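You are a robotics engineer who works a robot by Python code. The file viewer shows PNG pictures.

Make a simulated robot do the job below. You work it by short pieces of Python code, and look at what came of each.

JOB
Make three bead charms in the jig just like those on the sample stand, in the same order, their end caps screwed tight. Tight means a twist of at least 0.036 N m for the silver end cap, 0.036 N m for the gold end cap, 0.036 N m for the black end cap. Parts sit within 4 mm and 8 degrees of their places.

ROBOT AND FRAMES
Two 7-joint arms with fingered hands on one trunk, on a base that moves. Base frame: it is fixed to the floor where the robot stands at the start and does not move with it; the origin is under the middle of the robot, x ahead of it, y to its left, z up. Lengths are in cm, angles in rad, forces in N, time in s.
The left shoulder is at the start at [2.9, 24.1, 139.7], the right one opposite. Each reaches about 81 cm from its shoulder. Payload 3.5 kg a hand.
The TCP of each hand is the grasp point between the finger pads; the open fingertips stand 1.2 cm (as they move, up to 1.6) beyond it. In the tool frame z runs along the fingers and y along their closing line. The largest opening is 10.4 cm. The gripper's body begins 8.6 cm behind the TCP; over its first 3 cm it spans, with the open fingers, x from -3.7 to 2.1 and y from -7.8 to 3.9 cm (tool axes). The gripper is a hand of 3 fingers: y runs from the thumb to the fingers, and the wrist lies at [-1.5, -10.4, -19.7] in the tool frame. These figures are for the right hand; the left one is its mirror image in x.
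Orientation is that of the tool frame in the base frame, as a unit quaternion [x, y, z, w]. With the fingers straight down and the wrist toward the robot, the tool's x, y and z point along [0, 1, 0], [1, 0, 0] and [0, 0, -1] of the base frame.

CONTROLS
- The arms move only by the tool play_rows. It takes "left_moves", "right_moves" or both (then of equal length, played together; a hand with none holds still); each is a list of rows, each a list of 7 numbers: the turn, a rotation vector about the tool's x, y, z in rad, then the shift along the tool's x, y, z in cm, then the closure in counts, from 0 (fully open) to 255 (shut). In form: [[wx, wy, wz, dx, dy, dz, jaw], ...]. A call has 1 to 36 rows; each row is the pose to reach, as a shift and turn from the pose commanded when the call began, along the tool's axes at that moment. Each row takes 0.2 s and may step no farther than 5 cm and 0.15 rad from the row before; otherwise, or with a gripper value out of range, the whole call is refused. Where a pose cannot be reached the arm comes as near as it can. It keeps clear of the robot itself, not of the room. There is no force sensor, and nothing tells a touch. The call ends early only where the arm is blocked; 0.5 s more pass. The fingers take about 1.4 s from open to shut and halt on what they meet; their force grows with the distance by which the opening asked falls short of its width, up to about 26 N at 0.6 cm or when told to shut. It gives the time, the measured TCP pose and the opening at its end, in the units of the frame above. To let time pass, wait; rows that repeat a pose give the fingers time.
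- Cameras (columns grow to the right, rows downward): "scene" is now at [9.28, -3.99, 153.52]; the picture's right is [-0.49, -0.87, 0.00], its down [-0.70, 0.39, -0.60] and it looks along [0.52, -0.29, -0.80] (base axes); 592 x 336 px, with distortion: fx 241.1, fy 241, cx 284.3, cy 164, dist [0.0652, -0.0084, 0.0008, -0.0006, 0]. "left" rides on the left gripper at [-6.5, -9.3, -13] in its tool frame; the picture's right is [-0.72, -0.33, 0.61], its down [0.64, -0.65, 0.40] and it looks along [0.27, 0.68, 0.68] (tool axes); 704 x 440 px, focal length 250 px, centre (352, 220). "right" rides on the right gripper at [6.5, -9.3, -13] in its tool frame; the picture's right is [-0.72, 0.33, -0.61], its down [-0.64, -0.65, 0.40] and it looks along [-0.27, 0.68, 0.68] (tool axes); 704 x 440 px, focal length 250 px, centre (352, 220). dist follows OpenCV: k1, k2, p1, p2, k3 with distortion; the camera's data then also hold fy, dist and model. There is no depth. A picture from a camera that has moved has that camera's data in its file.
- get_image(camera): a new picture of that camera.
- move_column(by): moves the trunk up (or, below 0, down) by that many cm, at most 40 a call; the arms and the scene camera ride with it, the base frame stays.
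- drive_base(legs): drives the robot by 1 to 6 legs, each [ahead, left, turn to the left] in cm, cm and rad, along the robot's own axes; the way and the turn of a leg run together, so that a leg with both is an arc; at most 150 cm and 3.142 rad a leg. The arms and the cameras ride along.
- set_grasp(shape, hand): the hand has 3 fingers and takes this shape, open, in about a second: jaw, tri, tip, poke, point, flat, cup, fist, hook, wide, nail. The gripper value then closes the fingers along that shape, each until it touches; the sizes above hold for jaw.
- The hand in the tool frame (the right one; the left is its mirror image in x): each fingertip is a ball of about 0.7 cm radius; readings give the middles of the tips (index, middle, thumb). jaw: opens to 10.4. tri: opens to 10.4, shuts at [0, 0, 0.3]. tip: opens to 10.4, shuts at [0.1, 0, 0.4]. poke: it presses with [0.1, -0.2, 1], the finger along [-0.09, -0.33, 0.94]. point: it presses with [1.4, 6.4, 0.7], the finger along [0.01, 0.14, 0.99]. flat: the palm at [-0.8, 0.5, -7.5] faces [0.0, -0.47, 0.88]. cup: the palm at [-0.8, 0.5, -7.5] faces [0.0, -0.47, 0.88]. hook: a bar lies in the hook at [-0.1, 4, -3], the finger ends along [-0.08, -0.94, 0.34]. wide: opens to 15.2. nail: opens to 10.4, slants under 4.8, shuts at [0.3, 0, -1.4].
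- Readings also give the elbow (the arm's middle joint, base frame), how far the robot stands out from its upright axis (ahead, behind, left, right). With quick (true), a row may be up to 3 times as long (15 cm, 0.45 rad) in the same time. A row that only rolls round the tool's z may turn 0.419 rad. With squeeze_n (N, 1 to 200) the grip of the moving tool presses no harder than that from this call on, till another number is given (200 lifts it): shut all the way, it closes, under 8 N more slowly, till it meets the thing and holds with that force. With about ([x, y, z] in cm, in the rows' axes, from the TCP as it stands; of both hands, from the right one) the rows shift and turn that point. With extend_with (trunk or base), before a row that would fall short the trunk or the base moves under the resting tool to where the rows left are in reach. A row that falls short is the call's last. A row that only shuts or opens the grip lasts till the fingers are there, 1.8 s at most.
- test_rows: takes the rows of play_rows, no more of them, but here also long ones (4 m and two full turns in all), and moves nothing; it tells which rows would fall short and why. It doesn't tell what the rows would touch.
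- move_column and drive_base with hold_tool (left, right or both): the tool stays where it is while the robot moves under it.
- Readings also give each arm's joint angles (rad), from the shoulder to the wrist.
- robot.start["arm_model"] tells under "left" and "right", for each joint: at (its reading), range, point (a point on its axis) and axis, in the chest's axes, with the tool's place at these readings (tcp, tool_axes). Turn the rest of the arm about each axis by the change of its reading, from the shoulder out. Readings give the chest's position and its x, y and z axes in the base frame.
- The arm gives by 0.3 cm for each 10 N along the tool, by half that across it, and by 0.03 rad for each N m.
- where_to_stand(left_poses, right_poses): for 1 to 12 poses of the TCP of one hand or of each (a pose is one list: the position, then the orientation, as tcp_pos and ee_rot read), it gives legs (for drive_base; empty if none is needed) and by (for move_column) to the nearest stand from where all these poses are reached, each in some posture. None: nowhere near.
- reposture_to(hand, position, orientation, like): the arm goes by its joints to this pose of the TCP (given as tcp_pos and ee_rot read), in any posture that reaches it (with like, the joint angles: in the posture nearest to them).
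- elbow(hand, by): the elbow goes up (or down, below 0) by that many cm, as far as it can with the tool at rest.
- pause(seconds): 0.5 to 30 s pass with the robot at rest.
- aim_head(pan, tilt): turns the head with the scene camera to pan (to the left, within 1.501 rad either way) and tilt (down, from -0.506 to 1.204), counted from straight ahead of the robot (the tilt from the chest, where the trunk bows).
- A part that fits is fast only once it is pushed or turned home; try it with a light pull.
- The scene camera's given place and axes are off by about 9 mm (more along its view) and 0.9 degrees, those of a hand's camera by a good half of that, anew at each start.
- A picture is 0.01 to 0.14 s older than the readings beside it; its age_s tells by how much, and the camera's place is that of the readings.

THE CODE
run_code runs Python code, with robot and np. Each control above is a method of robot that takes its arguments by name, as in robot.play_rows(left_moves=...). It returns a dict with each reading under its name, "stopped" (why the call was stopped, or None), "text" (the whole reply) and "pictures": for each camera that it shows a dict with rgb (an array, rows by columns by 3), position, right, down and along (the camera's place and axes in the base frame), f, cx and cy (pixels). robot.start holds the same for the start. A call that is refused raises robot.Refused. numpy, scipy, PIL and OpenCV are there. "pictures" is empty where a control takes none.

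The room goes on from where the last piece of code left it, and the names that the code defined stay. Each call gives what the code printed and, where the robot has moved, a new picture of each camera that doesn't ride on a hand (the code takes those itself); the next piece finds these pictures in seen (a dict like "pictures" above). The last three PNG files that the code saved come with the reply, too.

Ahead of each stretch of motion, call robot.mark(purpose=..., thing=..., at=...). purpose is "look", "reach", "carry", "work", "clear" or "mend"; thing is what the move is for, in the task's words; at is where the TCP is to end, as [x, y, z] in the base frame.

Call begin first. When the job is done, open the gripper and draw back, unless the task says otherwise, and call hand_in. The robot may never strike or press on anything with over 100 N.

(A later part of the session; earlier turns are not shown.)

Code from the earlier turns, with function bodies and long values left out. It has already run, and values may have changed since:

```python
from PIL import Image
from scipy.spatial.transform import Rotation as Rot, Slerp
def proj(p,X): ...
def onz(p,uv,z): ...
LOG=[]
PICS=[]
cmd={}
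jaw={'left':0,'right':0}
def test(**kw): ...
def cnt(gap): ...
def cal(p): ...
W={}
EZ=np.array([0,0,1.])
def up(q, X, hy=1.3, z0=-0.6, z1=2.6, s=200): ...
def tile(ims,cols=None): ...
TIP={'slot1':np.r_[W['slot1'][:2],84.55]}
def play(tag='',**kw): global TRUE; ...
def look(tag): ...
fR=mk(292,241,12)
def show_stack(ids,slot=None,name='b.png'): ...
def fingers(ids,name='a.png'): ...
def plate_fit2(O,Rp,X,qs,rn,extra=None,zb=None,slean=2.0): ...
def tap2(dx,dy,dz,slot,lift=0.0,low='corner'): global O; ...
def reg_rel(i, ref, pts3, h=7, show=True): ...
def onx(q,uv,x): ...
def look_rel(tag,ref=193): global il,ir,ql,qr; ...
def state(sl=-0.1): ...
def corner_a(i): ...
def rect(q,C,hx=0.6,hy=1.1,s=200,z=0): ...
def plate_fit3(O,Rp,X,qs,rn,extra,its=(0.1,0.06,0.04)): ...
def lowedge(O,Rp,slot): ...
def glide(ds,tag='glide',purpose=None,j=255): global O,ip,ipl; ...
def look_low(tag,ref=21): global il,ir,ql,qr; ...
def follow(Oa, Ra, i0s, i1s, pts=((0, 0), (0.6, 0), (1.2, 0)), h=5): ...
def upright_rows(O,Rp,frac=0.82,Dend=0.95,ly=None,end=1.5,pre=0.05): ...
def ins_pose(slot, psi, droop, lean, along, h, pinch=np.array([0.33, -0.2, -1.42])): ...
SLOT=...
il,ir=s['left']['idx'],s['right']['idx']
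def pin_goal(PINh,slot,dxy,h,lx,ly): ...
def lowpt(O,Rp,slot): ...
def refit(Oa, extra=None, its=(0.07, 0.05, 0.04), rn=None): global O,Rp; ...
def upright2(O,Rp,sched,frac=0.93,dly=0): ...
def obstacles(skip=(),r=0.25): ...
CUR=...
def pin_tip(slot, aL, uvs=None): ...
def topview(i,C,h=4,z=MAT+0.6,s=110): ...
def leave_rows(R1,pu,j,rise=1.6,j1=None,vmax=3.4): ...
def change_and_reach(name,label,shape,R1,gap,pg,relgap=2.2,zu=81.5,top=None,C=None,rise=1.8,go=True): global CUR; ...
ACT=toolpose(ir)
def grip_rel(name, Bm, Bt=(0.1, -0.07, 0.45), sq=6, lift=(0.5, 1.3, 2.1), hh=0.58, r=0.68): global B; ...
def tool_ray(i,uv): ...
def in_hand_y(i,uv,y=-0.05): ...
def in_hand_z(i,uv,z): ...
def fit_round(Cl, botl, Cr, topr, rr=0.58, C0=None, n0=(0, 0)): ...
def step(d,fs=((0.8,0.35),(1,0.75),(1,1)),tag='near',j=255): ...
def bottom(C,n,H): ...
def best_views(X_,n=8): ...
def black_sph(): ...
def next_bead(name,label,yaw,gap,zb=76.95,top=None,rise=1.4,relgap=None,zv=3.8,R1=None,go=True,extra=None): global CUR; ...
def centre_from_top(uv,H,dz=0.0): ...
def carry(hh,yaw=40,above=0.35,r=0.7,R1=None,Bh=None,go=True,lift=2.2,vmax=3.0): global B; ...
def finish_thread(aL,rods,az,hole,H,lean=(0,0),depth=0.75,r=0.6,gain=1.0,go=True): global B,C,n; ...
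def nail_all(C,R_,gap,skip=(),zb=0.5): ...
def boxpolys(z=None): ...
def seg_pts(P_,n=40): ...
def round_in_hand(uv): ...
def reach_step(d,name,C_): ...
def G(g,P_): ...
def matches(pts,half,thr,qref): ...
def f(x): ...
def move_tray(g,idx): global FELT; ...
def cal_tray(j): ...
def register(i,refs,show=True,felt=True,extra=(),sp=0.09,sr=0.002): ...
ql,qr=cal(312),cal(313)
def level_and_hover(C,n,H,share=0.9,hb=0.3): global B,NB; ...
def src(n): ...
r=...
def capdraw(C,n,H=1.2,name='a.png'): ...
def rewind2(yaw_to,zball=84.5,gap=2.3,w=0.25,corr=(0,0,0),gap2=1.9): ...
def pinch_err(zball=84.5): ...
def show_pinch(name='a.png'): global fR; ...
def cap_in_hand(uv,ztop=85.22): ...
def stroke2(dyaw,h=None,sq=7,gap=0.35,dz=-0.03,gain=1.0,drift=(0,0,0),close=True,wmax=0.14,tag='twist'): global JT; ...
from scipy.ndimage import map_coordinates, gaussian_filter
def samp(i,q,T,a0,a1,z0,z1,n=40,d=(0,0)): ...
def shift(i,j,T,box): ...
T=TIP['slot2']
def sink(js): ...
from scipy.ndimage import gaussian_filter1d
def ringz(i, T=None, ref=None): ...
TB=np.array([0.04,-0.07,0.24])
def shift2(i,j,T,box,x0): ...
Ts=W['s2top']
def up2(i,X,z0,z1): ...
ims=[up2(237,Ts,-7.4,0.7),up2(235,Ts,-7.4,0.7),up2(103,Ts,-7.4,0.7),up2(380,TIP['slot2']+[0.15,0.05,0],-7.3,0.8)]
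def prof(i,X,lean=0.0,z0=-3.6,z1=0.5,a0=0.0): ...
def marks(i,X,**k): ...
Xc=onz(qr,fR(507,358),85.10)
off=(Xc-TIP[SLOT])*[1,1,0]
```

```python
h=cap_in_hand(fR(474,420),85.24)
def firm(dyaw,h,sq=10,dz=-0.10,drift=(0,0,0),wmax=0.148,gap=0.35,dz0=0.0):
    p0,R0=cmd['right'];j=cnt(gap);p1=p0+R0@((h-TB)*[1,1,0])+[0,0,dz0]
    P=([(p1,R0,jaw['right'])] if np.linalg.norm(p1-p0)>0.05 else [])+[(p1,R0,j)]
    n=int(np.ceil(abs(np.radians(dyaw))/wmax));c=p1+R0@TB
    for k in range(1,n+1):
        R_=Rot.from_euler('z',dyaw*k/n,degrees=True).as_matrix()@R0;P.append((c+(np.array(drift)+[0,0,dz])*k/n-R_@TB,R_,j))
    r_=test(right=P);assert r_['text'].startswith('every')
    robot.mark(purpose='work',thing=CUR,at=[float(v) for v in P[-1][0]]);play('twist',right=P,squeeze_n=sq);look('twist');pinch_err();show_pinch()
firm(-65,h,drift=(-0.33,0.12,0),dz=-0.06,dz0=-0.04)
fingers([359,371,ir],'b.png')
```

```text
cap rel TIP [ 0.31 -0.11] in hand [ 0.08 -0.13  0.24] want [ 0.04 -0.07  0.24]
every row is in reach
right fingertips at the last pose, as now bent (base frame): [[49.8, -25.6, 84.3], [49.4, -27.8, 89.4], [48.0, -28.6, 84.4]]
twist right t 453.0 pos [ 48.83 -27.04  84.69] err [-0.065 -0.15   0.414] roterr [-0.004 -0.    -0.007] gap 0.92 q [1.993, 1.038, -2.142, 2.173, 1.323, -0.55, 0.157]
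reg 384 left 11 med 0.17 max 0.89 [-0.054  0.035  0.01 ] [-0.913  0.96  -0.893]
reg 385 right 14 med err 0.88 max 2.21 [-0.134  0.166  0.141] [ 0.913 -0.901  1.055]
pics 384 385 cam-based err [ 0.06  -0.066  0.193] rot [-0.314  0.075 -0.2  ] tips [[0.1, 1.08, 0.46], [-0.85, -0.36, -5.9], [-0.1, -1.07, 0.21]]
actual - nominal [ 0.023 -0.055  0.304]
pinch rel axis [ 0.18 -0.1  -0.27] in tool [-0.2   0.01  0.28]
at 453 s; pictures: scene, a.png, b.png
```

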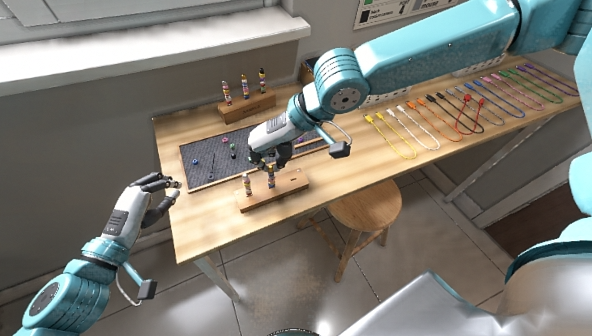

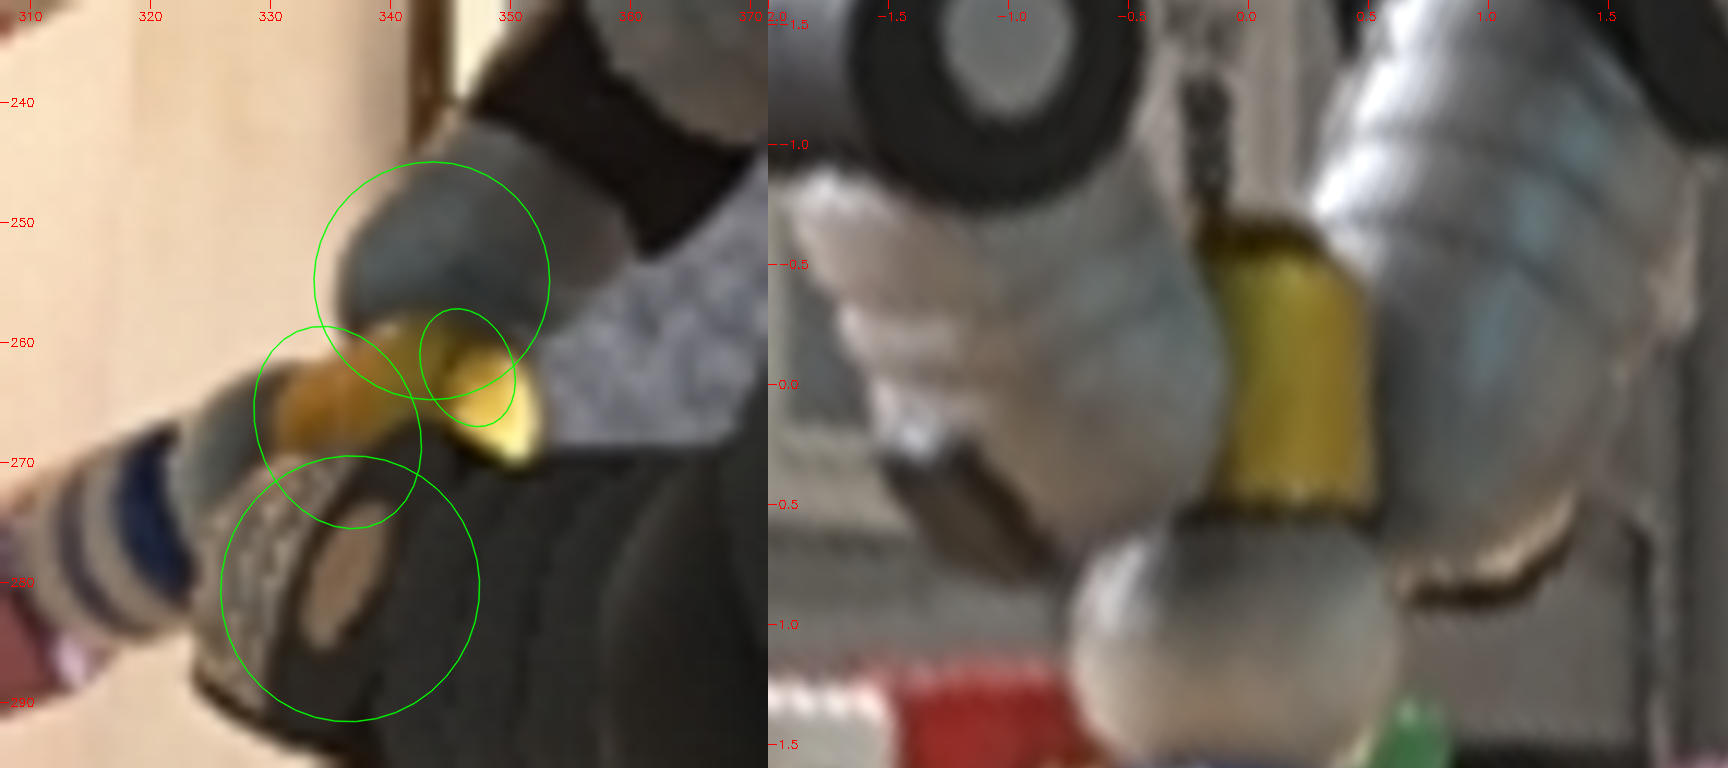

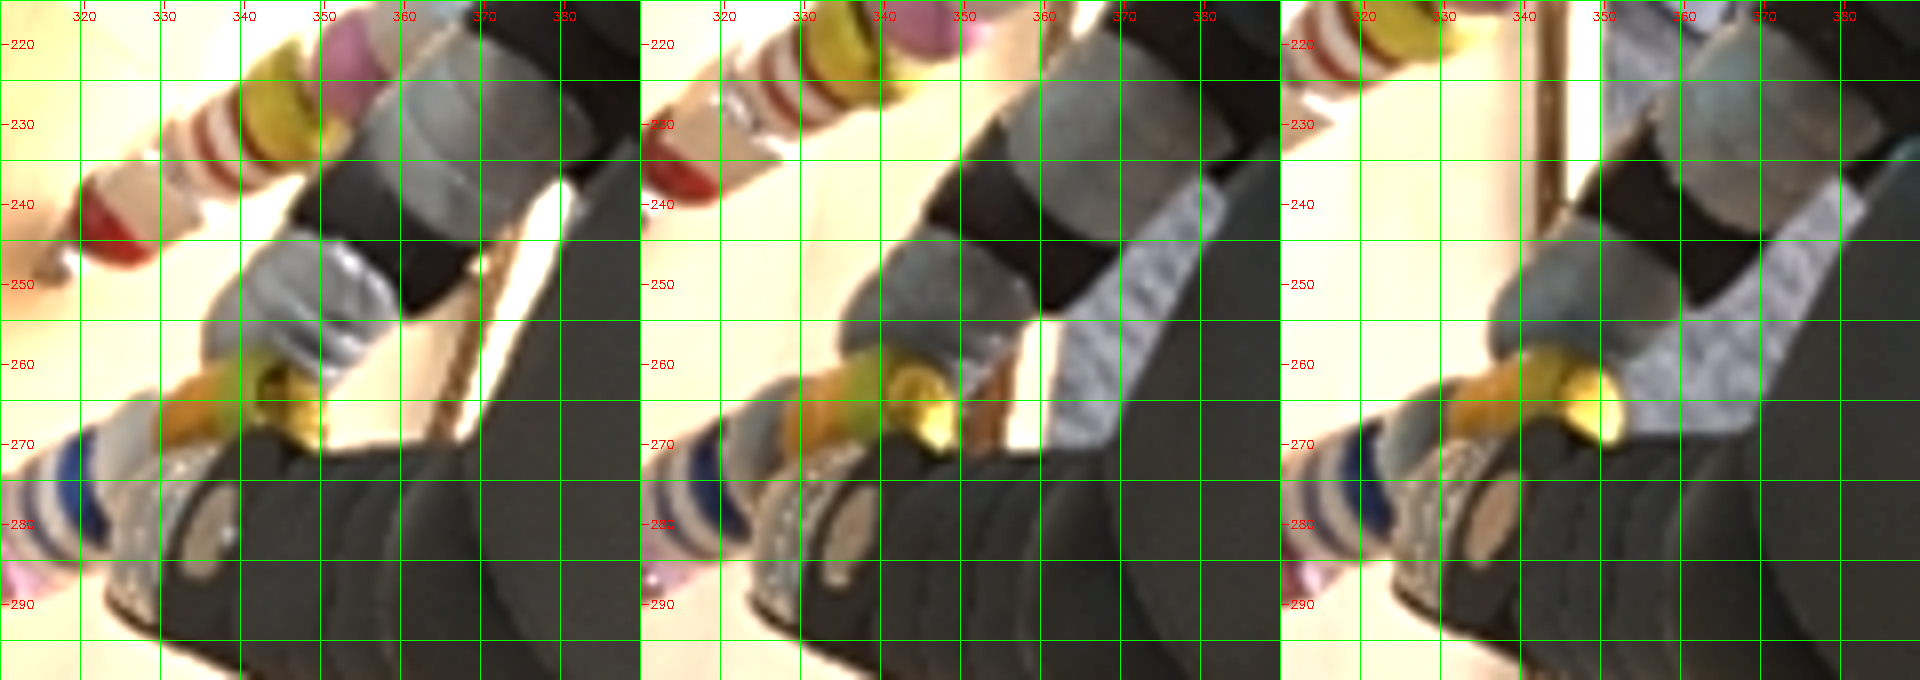

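```python
p0,R0=cmd['right'];robot.mark(purpose='work',thing=CUR,at=[float(v) for v in p0]);play('open',right=[(p0,R0,cnt(2.3))]);look('open');show_pinch()
for i,a in((374,0),(380,-0.3),(il,0.1)): marks(i,TIP['slot2'],a0=a,lean=a/8)
show_stack([374,380,384,il])
```

```text
open right t 454.7 pos [ 48.72 -27.1   84.61] err [-0.216 -0.188  0.384] roterr [ 0.002 -0.002 -0.001] gap 2.3 q [1.993, 1.038, -2.14, 2.173, 1.325, -0.552, 0.154]
reg 386 left 11 med 0.11 max 0.39 [0.001 0.007 0.007] [-0.175  0.984 -0.956]
reg 387 right 14 med err 0.89 max 2.22 [-0.126  0.15   0.128] [ 0.724 -0.857  1.248]
pics 386 387 cam-based err [-0.024 -0.043  0.293] rot [-0.026 -0.011 -0.001] tips [[0.04, 1.74, 0.36], [-0.95, -0.34, -4.97], [0.04, -1.92, 0.27]]
actual - nominal [-0.02  -0.054  0.353]
374 [-3.126 -2.77  -2.494 -2.144] span 0.982 ring -0.07 ring - stripe middle 2.563
380 [-3.111 -2.758 -2.478 -2.136] span 0.975 ring -0.073 ring - stripe middle 2.547
386 [-3.141 -2.779 -2.497 -2.153] span 0.989 ring 0.086 ring - stripe middle 2.728
at 455 s; pictures: scene, a.png, b.png
```

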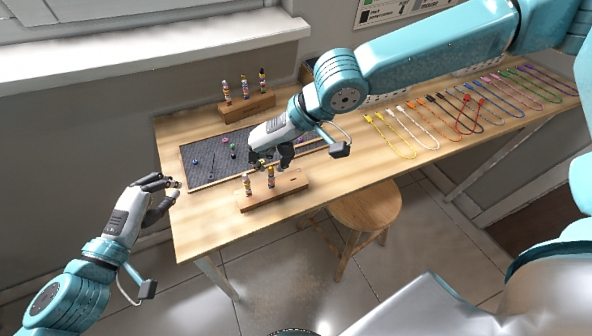

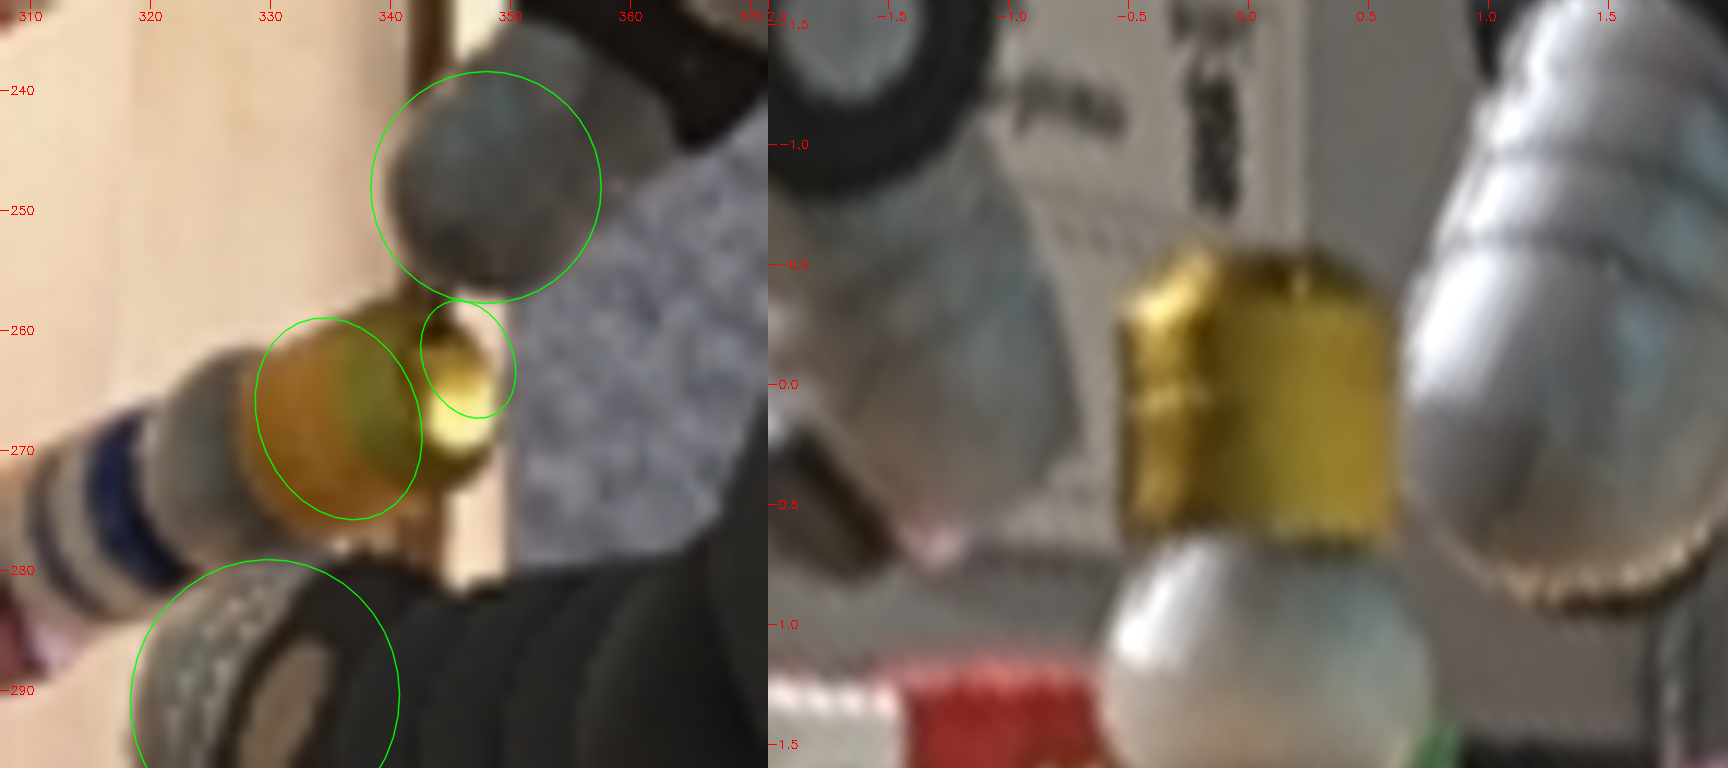

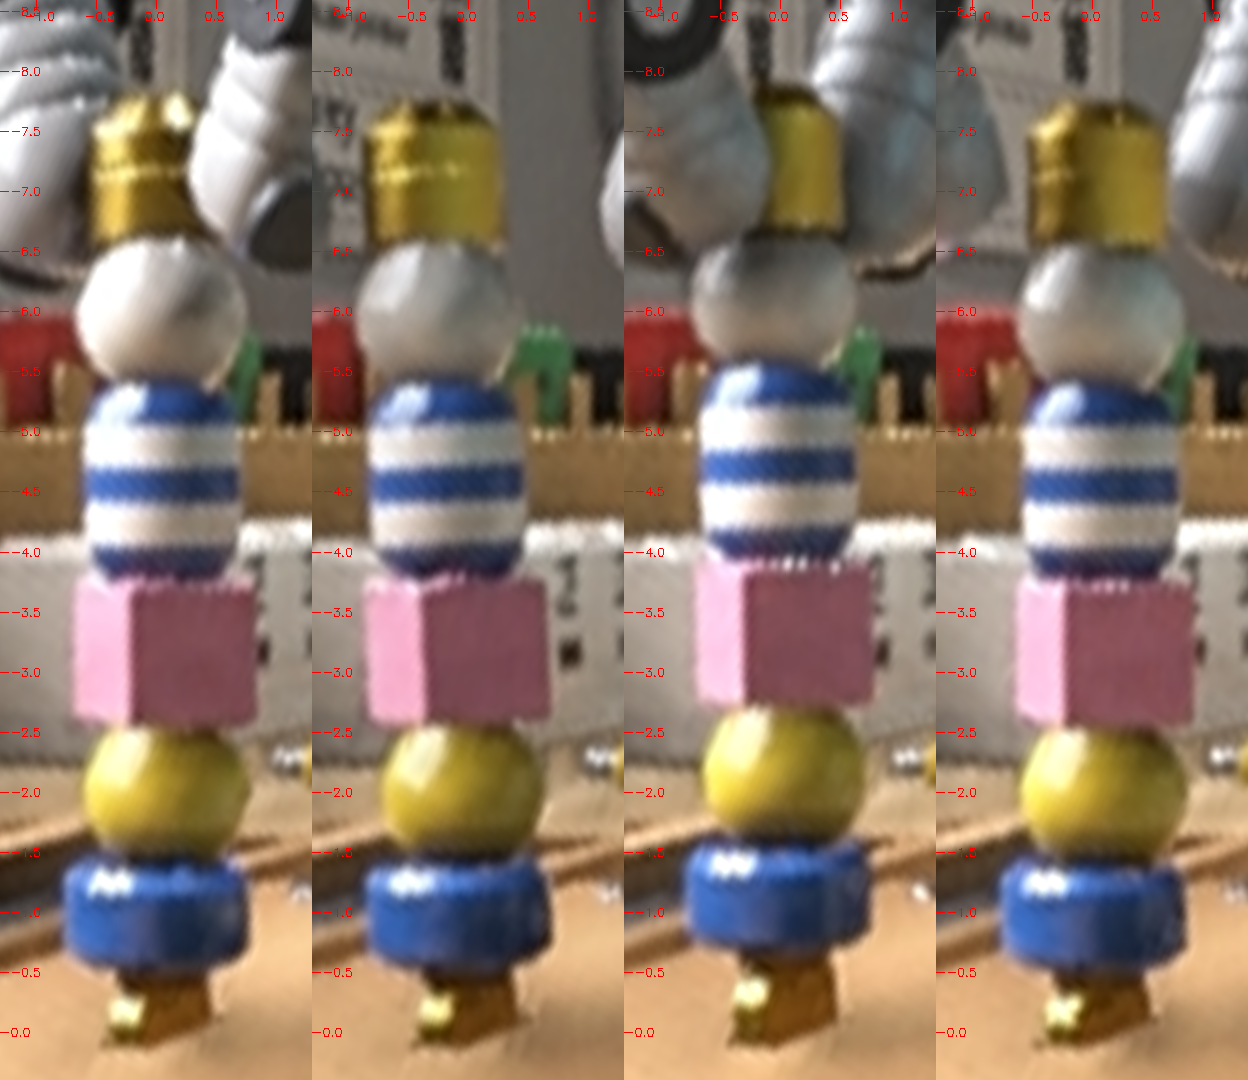

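```python
def topz(i,a0,X=None,ch=2,za=(0.3,0.95),sm=(-3.6,-1.8)):
    X=TIP['slot2'] if X is None else X;q=cal(i);v=(X-q['position'])*[1,1,0];v/=np.linalg.norm(v);ax=np.array([v[1],-v[0],0]);z=np.arange(za[0],za[1],0.005);im=PICS[i]['rgb'].astype(float);out=[]
    for a in(-0.2,-0.1,0,0.1,0.2):
        uv=proj(q,X+(a0+a)*ax+z[:,None]*EZ);c=[map_coordinates(im[...,k],[uv[:,1],uv[:,0]],order=3) for k in range(3)];s=c[2]/(c[0]+c[1]+c[2]+1)
        d=np.gradient(gaussian_filter1d(s,4));w=np.clip(d-0.3*d.max(),0,None);out.append((z*w).sum()/w.sum())
    z_,p=prof(i,X,lean=a0/8,a0=a0);d=np.gradient(gaussian_filter1d(p[:,0],6));m_=[]
    for lo,hi,sg in((-3.5,-3.0,1),(-3.1,-2.6,-1),(-2.8,-2.3,1),(-2.45,-1.95,-1)):
        m=(z_>lo)&(z_<hi);w=np.clip(sg*d[m]-0.3*(sg*d[m]).max(),0,None);m_.append((z_[m]*w).sum()/w.sum())
    print(i,np.round(out,3),'top - stripe middle',round(np.median(out)-np.mean(m_),3))
for i,a in((338,-0.02),(342,0.02),(348,0.03),(356,0.02),(374,0.03),(380,-0.28),(386,0.05)): topz(i,a)
for i in (374,380): 
    a=0.34 if i==380 else 0.02;c=shift2(386,i,T,(-0.5,0.1,-0.3,0.65),(-a,0));s=shift2(386,i,T,(-0.55,0.6,-3.2,-1.9),(-a*0.7,0));print(i,c.round(3),s.round(3),(c[1]-s[1]).round(3))
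```

```text
338 [0.525 0.564 0.596 0.539 0.581] top - stripe middle 3.184
342 [0.447 0.522 0.524 0.517 0.633] top - stripe middle 3.147
348 [0.351 0.404 0.377 0.633 0.857] top - stripe middle 3.031
356 [0.349 0.348 0.403 0.639 0.73 ] top - stripe middle 3.026
374 [0.583 0.531 0.441 0.34  0.414] top - stripe middle 3.075
380 [0.523 0.494 0.511 0.468 0.507] top - stripe middle 3.127
386 [0.452 0.51  0.509 0.499 0.533] top - stripe middle 3.152
374 [ 0.012 -0.1  ] [ 0.004 -0.008] -0.092
380 [-0.278 -0.025] [-0.232  0.012] -0.037
at 455 s; pictures: none, as the robot has not moved
```

```python
ims=[up(cal(i),TIP[SLOT]+d,hy=0.75,z0=-2.6,z1=0.8,s=400) for i,d in((374,0),(380,np.array([0.3,0.1,0])),(386,0))]
a=tile(ims,3).copy()
for y in range(0,a.shape[0],80): a[y,::4]=(0,255,0)
Image.fromarray(a).save('b.png')
```

```text
at 455 s; pictures: b.png
```

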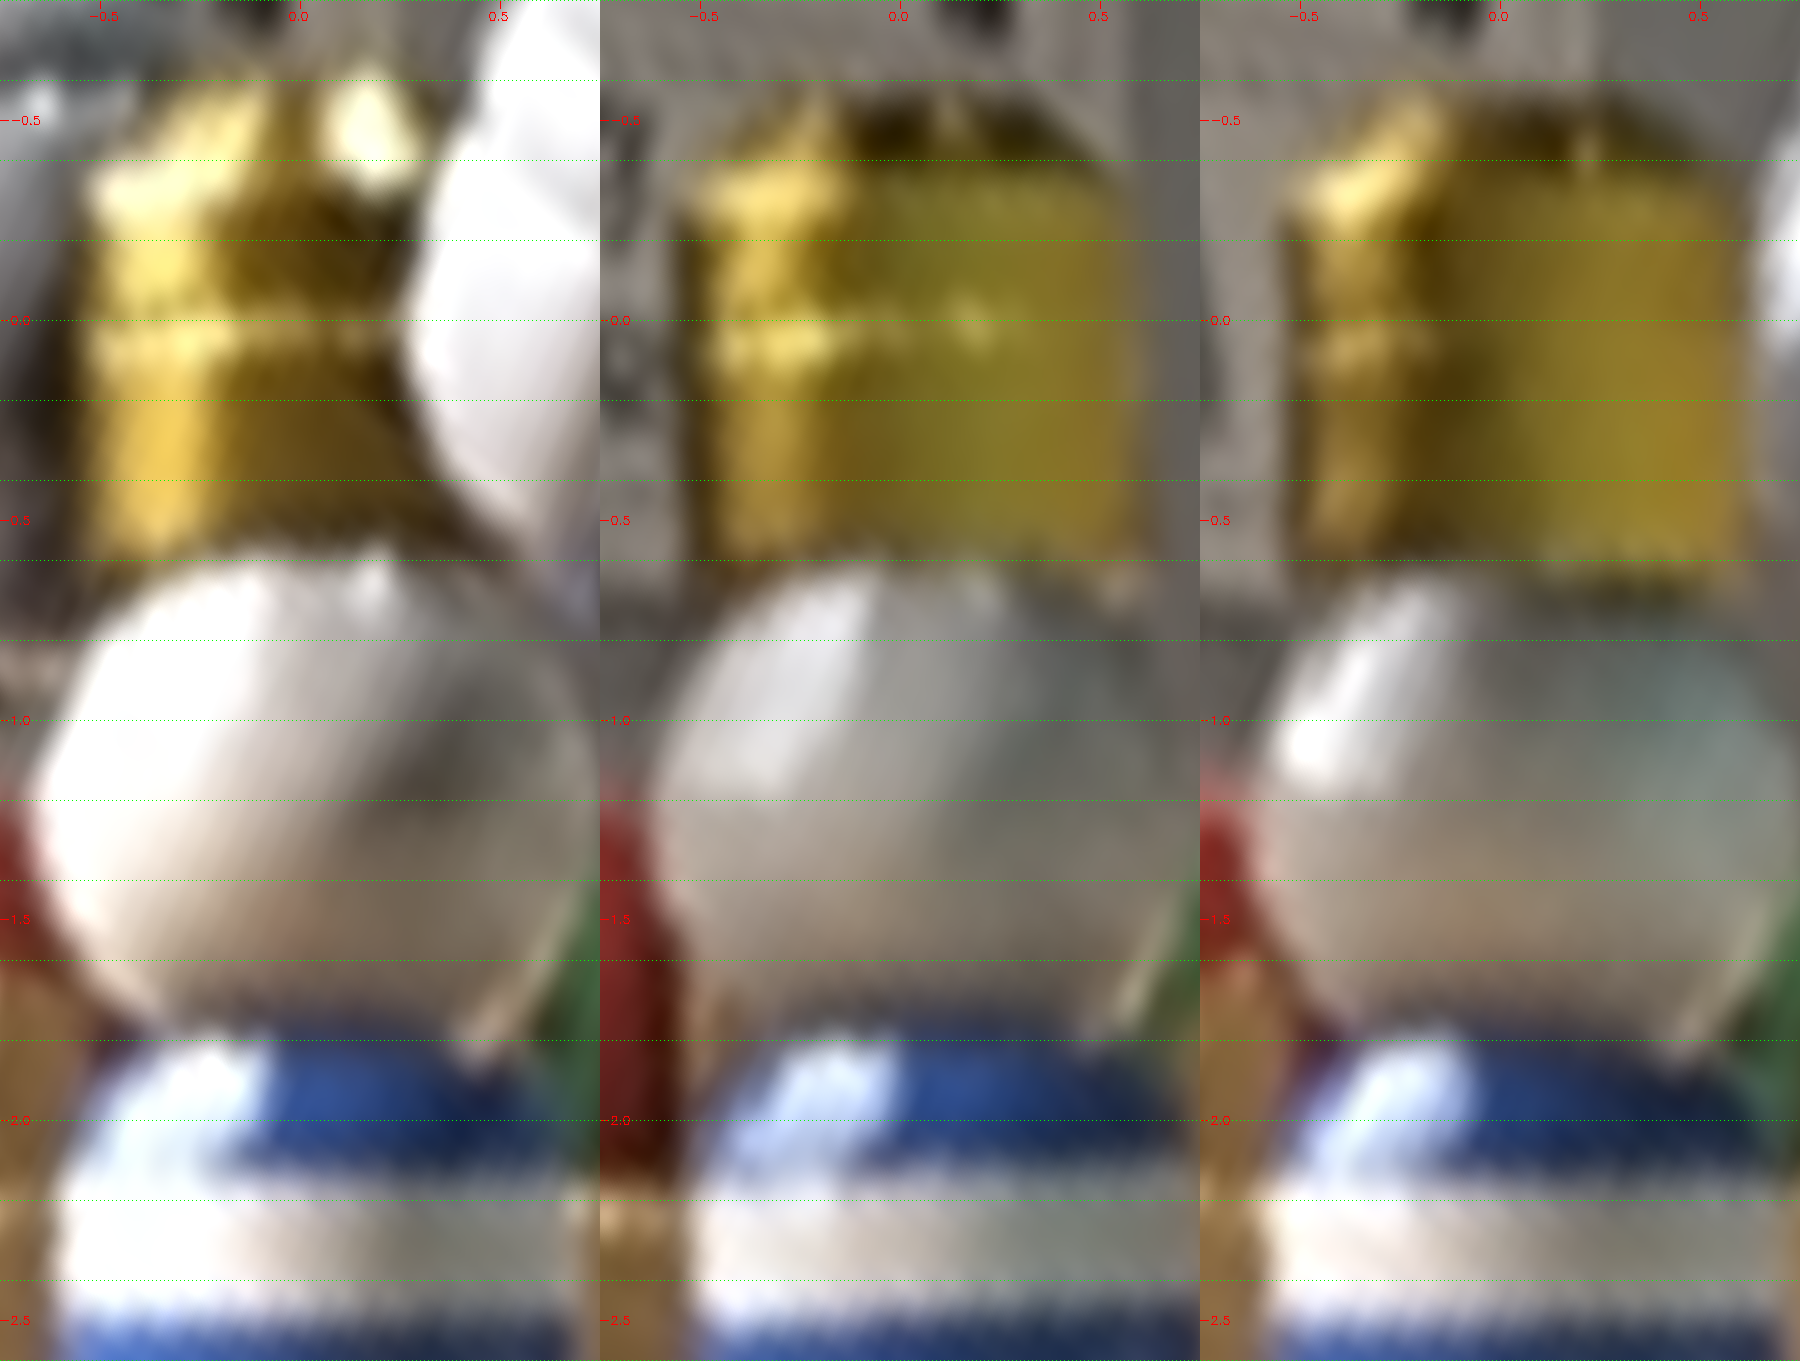

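```python
ACT=(ACT[0]+[-0.09,-0.06,0.14],ACT[1])
rewind2(140,zball=84.42,corr=(-0.02,-0.03,0.0));show_pinch()
for i in(342,356,364,374):
    c=shift2(i,il,T,(-0.5,-0.05,-0.35,0.65),(0,-0.02));s=shift2(i,il,T,(-0.55,0.6,-3.2,-1.9),(0,0));print(i,c.round(3),s.round(3),(c[1]-s[1]).round(3))
marks(il,TIP['slot2'])
Image.fromarray(tile([up(cal(i),TIP[SLOT],hy=0.8,z0=-2.6,z1=1.0,s=280) for i in(356,364,374,il)],4)).save('b.png')
```

```text
every row is in reach
right fingertips at the last pose, as now bent (base frame): [[47.4, -25.8, 84.3], [49.5, -26.5, 89.7], [50.2, -28.1, 84.4]]
rewind right t 457.0 pos [ 48.79 -26.9   84.65] err [ 0.032 -0.15   0.414] roterr [ 0.009 -0.     0.003] gap 1.7 q [1.801, 0.702, -1.881, 1.602, 2.241, -1.316, -1.74]
reg 388 left 12 med 0.11 max 2.34 [-0.02  -0.014 -0.047] [-1.163 -0.195  1.242]
reg 389 right 75 med err 0.64 max 2.13 [-0.071 -0.124  0.039] [-0.724 -1.041  0.358]
pics 388 389 cam-based err [-0.247 -0.024  0.509] rot [ 0.338 -0.041  0.255] tips [[0.12, 1.11, 0.3], [-0.84, -0.43, -5.19], [0.11, -1.2, 0.2]]
actual - nominal [-0.251 -0.035  0.58 ]
pinch rel axis [-0.16  0.05  0.09] in tool [ 0.06  0.15 -0.09]
342 [ 0.131 -0.076] [0.124 0.001] -0.077
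356 [ 0.15  -0.028] [0.141 0.014] -0.042
364 [ 0.147 -0.033] [ 0.14  -0.008] -0.024
374 [0.163 0.043] [0.135 0.033] 0.01
388 [-3.132 -2.771 -2.5   -2.152] span 0.98 ring -0.082 ring - stripe middle 2.557
at 457 s; pictures: scene, a.png, b.png
```

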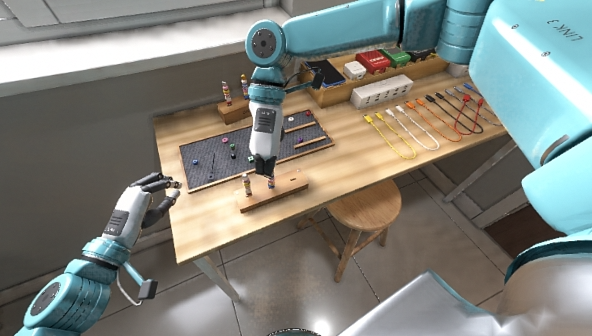

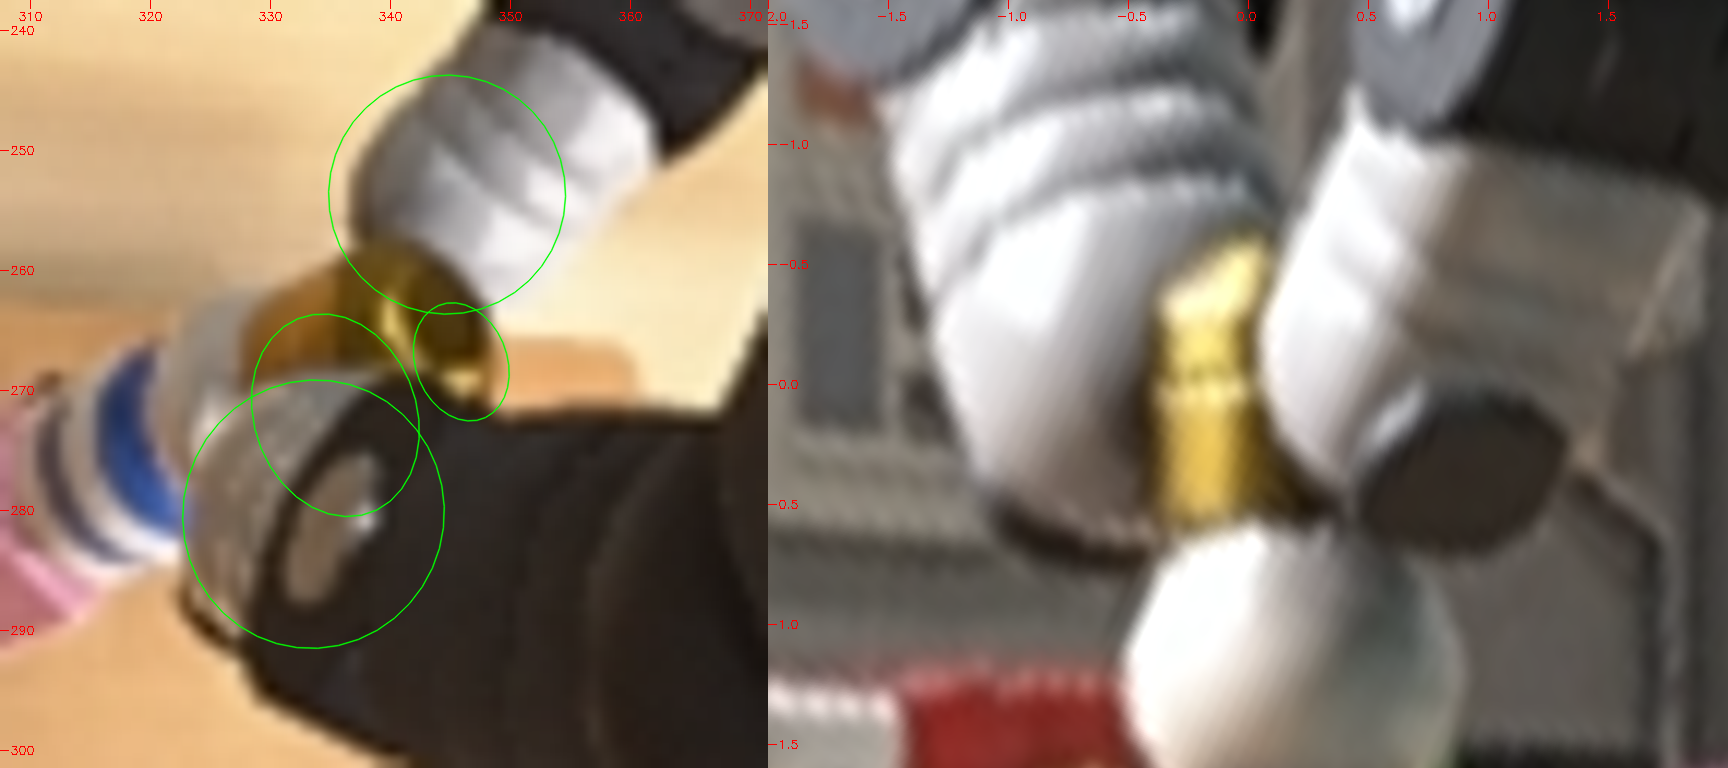

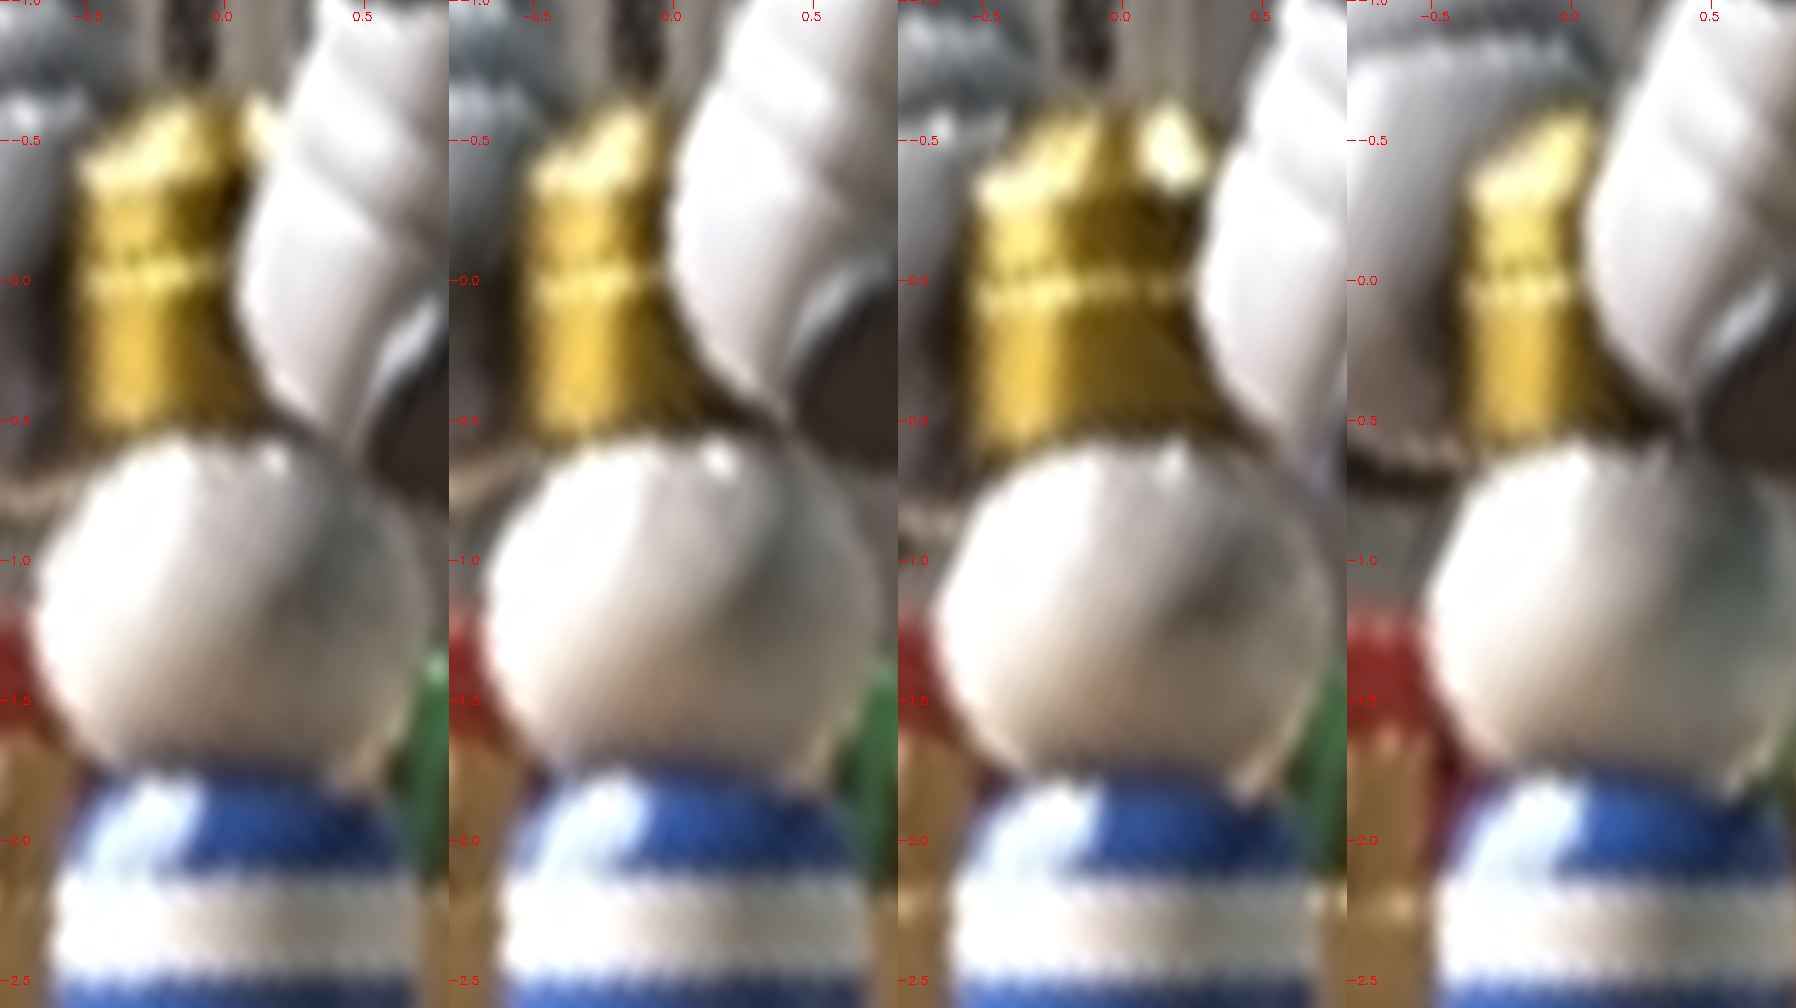

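```python
h=cap_in_hand(fR(447,320),85.05)
r=robot.get_image(camera='right');print(r['right_finger_gap'],r['right_fingertips'],jaw)
print(LOG[-1][0],LOG[-1][1]['right_fingertips'],LOG[-1][1]['right_finger_gap'],LOG[-1][1]['t'],r['t'])
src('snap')
```

```text
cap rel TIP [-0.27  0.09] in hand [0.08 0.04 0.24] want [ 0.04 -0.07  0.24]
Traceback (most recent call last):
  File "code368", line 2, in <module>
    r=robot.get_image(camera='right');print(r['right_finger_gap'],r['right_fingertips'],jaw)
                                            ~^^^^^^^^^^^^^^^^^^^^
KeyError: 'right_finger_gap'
at 457 s; pictures: none, as the robot has not moved
```

```python
print(r['text']);print(jaw)
print(LOG[-1][0],LOG[-1][1]['right_fingertips'],LOG[-1][1]['right_finger_gap'],LOG[-1][1]['t'])
fingers([375,387,389,ir],'b.png')
```

```text
taken
{'left': np.float64(250.0), 'right': 208.41346153846155}
rewind [[0.12, 1.11, 0.3], [-0.84, -0.43, -5.19], [0.11, -1.2, 0.2]] 1.7 457.0
at 457 s; pictures: b.png
```

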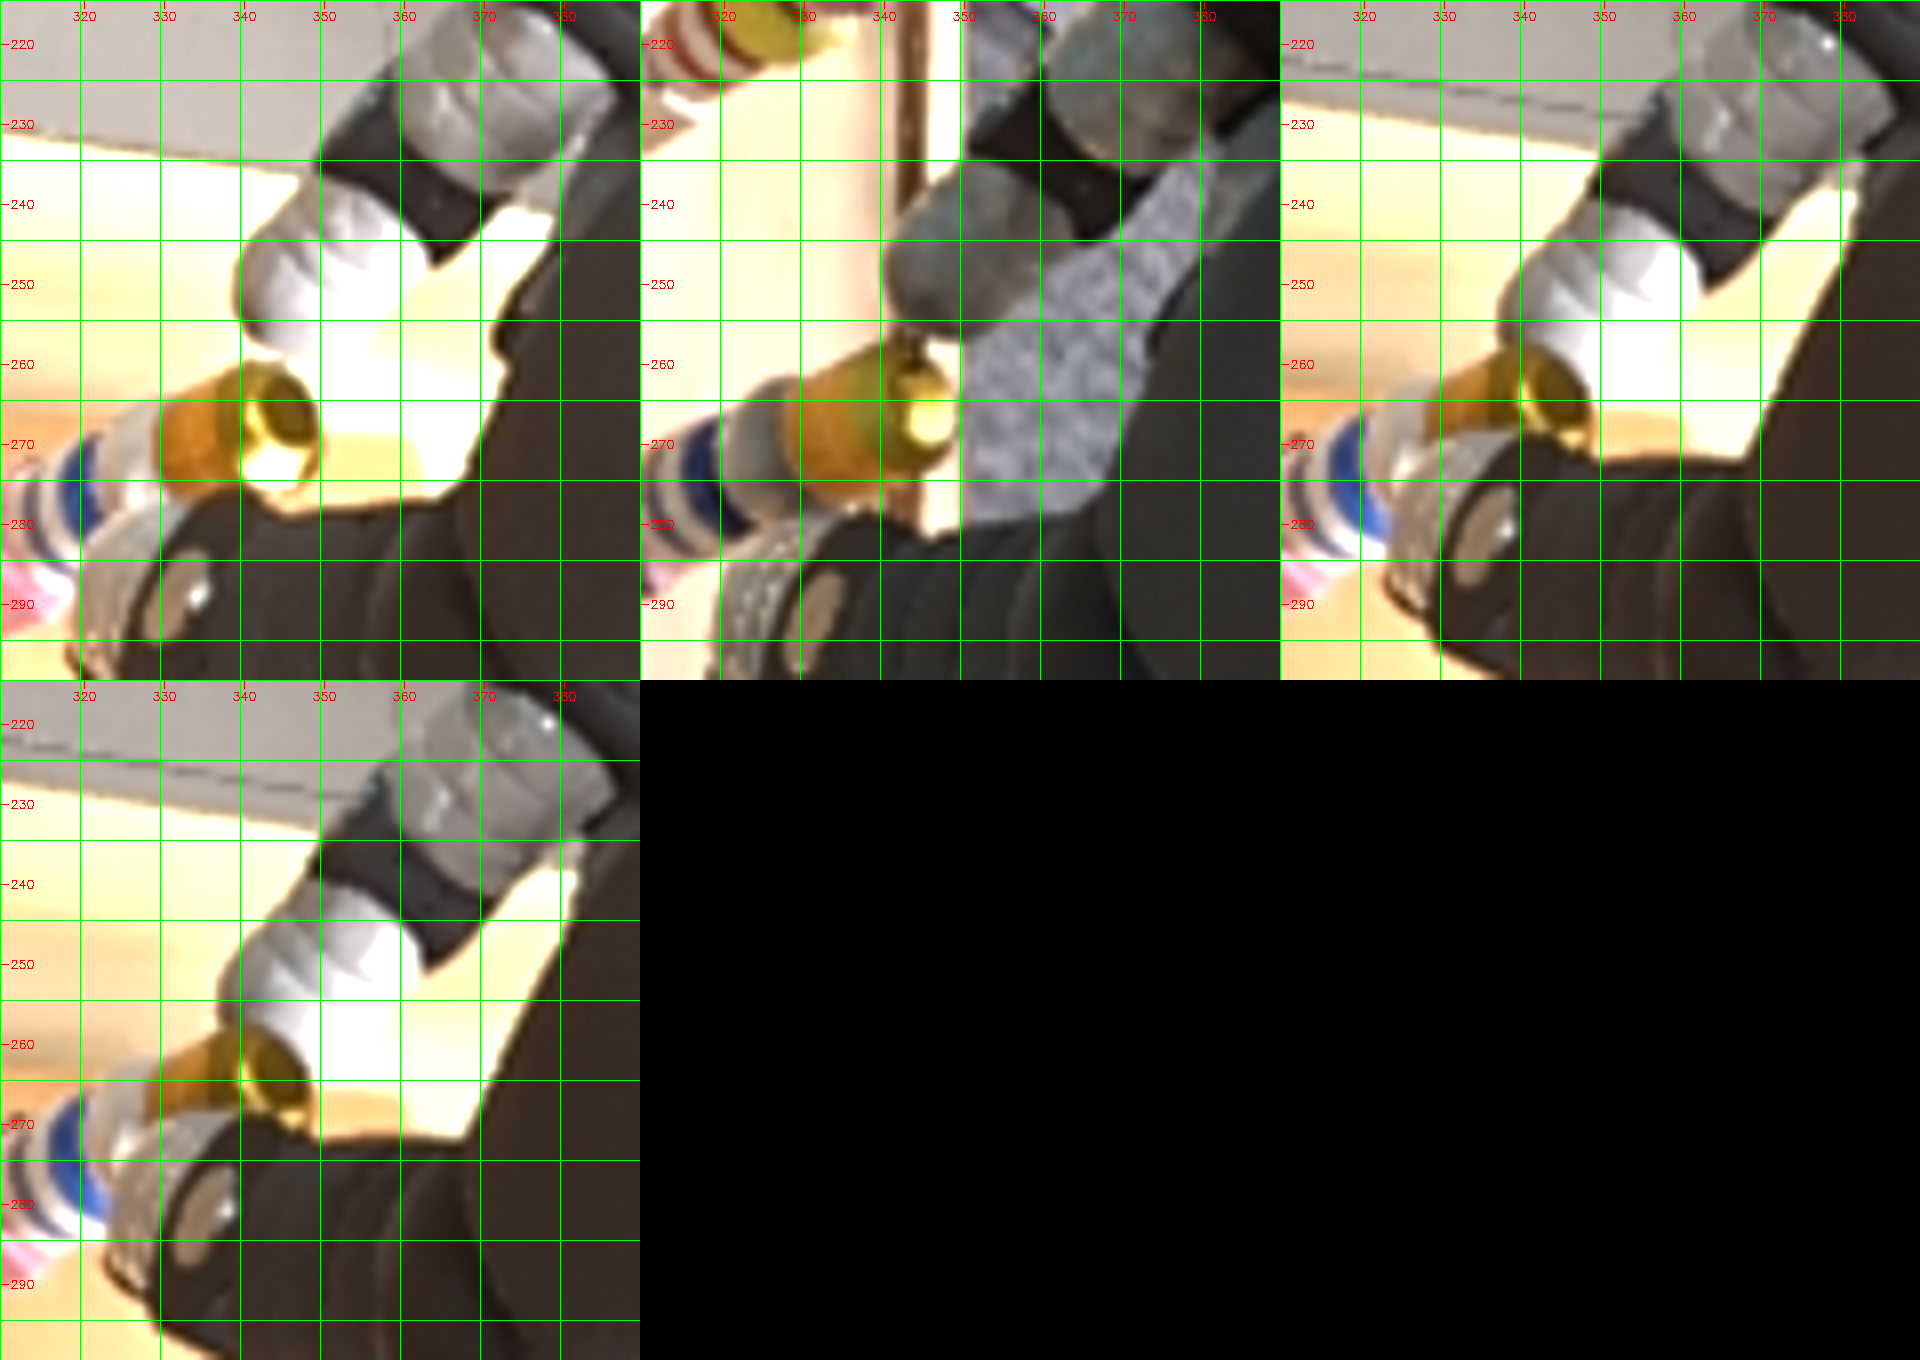

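```python
firm(-50,TB.copy(),sq=13,drift=(-0.02,-0.06,0),dz=-0.12,gap=0.2)
fingers([385,389,ir],'b.png')
```

```text
every row is in reach
right fingertips at the last pose, as now bent (base frame): [[48.7, -25.9, 84.3], [49.5, -27.3, 89.9], [48.7, -28.2, 84.4]]
twist right t 459.2 pos [ 48.85 -26.81  84.69] err [ 0.088 -0.003  0.529] roterr [ 0.     0.002 -0.006] gap 1.46 q [1.934, 0.951, -2.037, 1.95, 2.025, -0.74, -0.876]
reg 390 left 14 med 0.09 max 0.46 [ 0.003 -0.015 -0.012] [-0.06  -0.17   0.017]
reg 391 right 92 med err 0.1 max 1.06 [-0.216 -0.022  0.04 ] [ 0.173  0.386 -0.398]
pics 390 391 cam-based err [-0.025  0.081  0.447] rot [-0.014  0.037 -0.246] tips [[0.08, 1.0, 0.24], [-0.8, -0.36, -5.79], [0.0, -1.07, 0.22]]
actual - nominal [-0.075  0.074  0.563]
pinch rel axis [-0.01  0.1  -0.13] in tool [0.01 0.1  0.13]
at 459 s; pictures: scene, a.png, b.png
```

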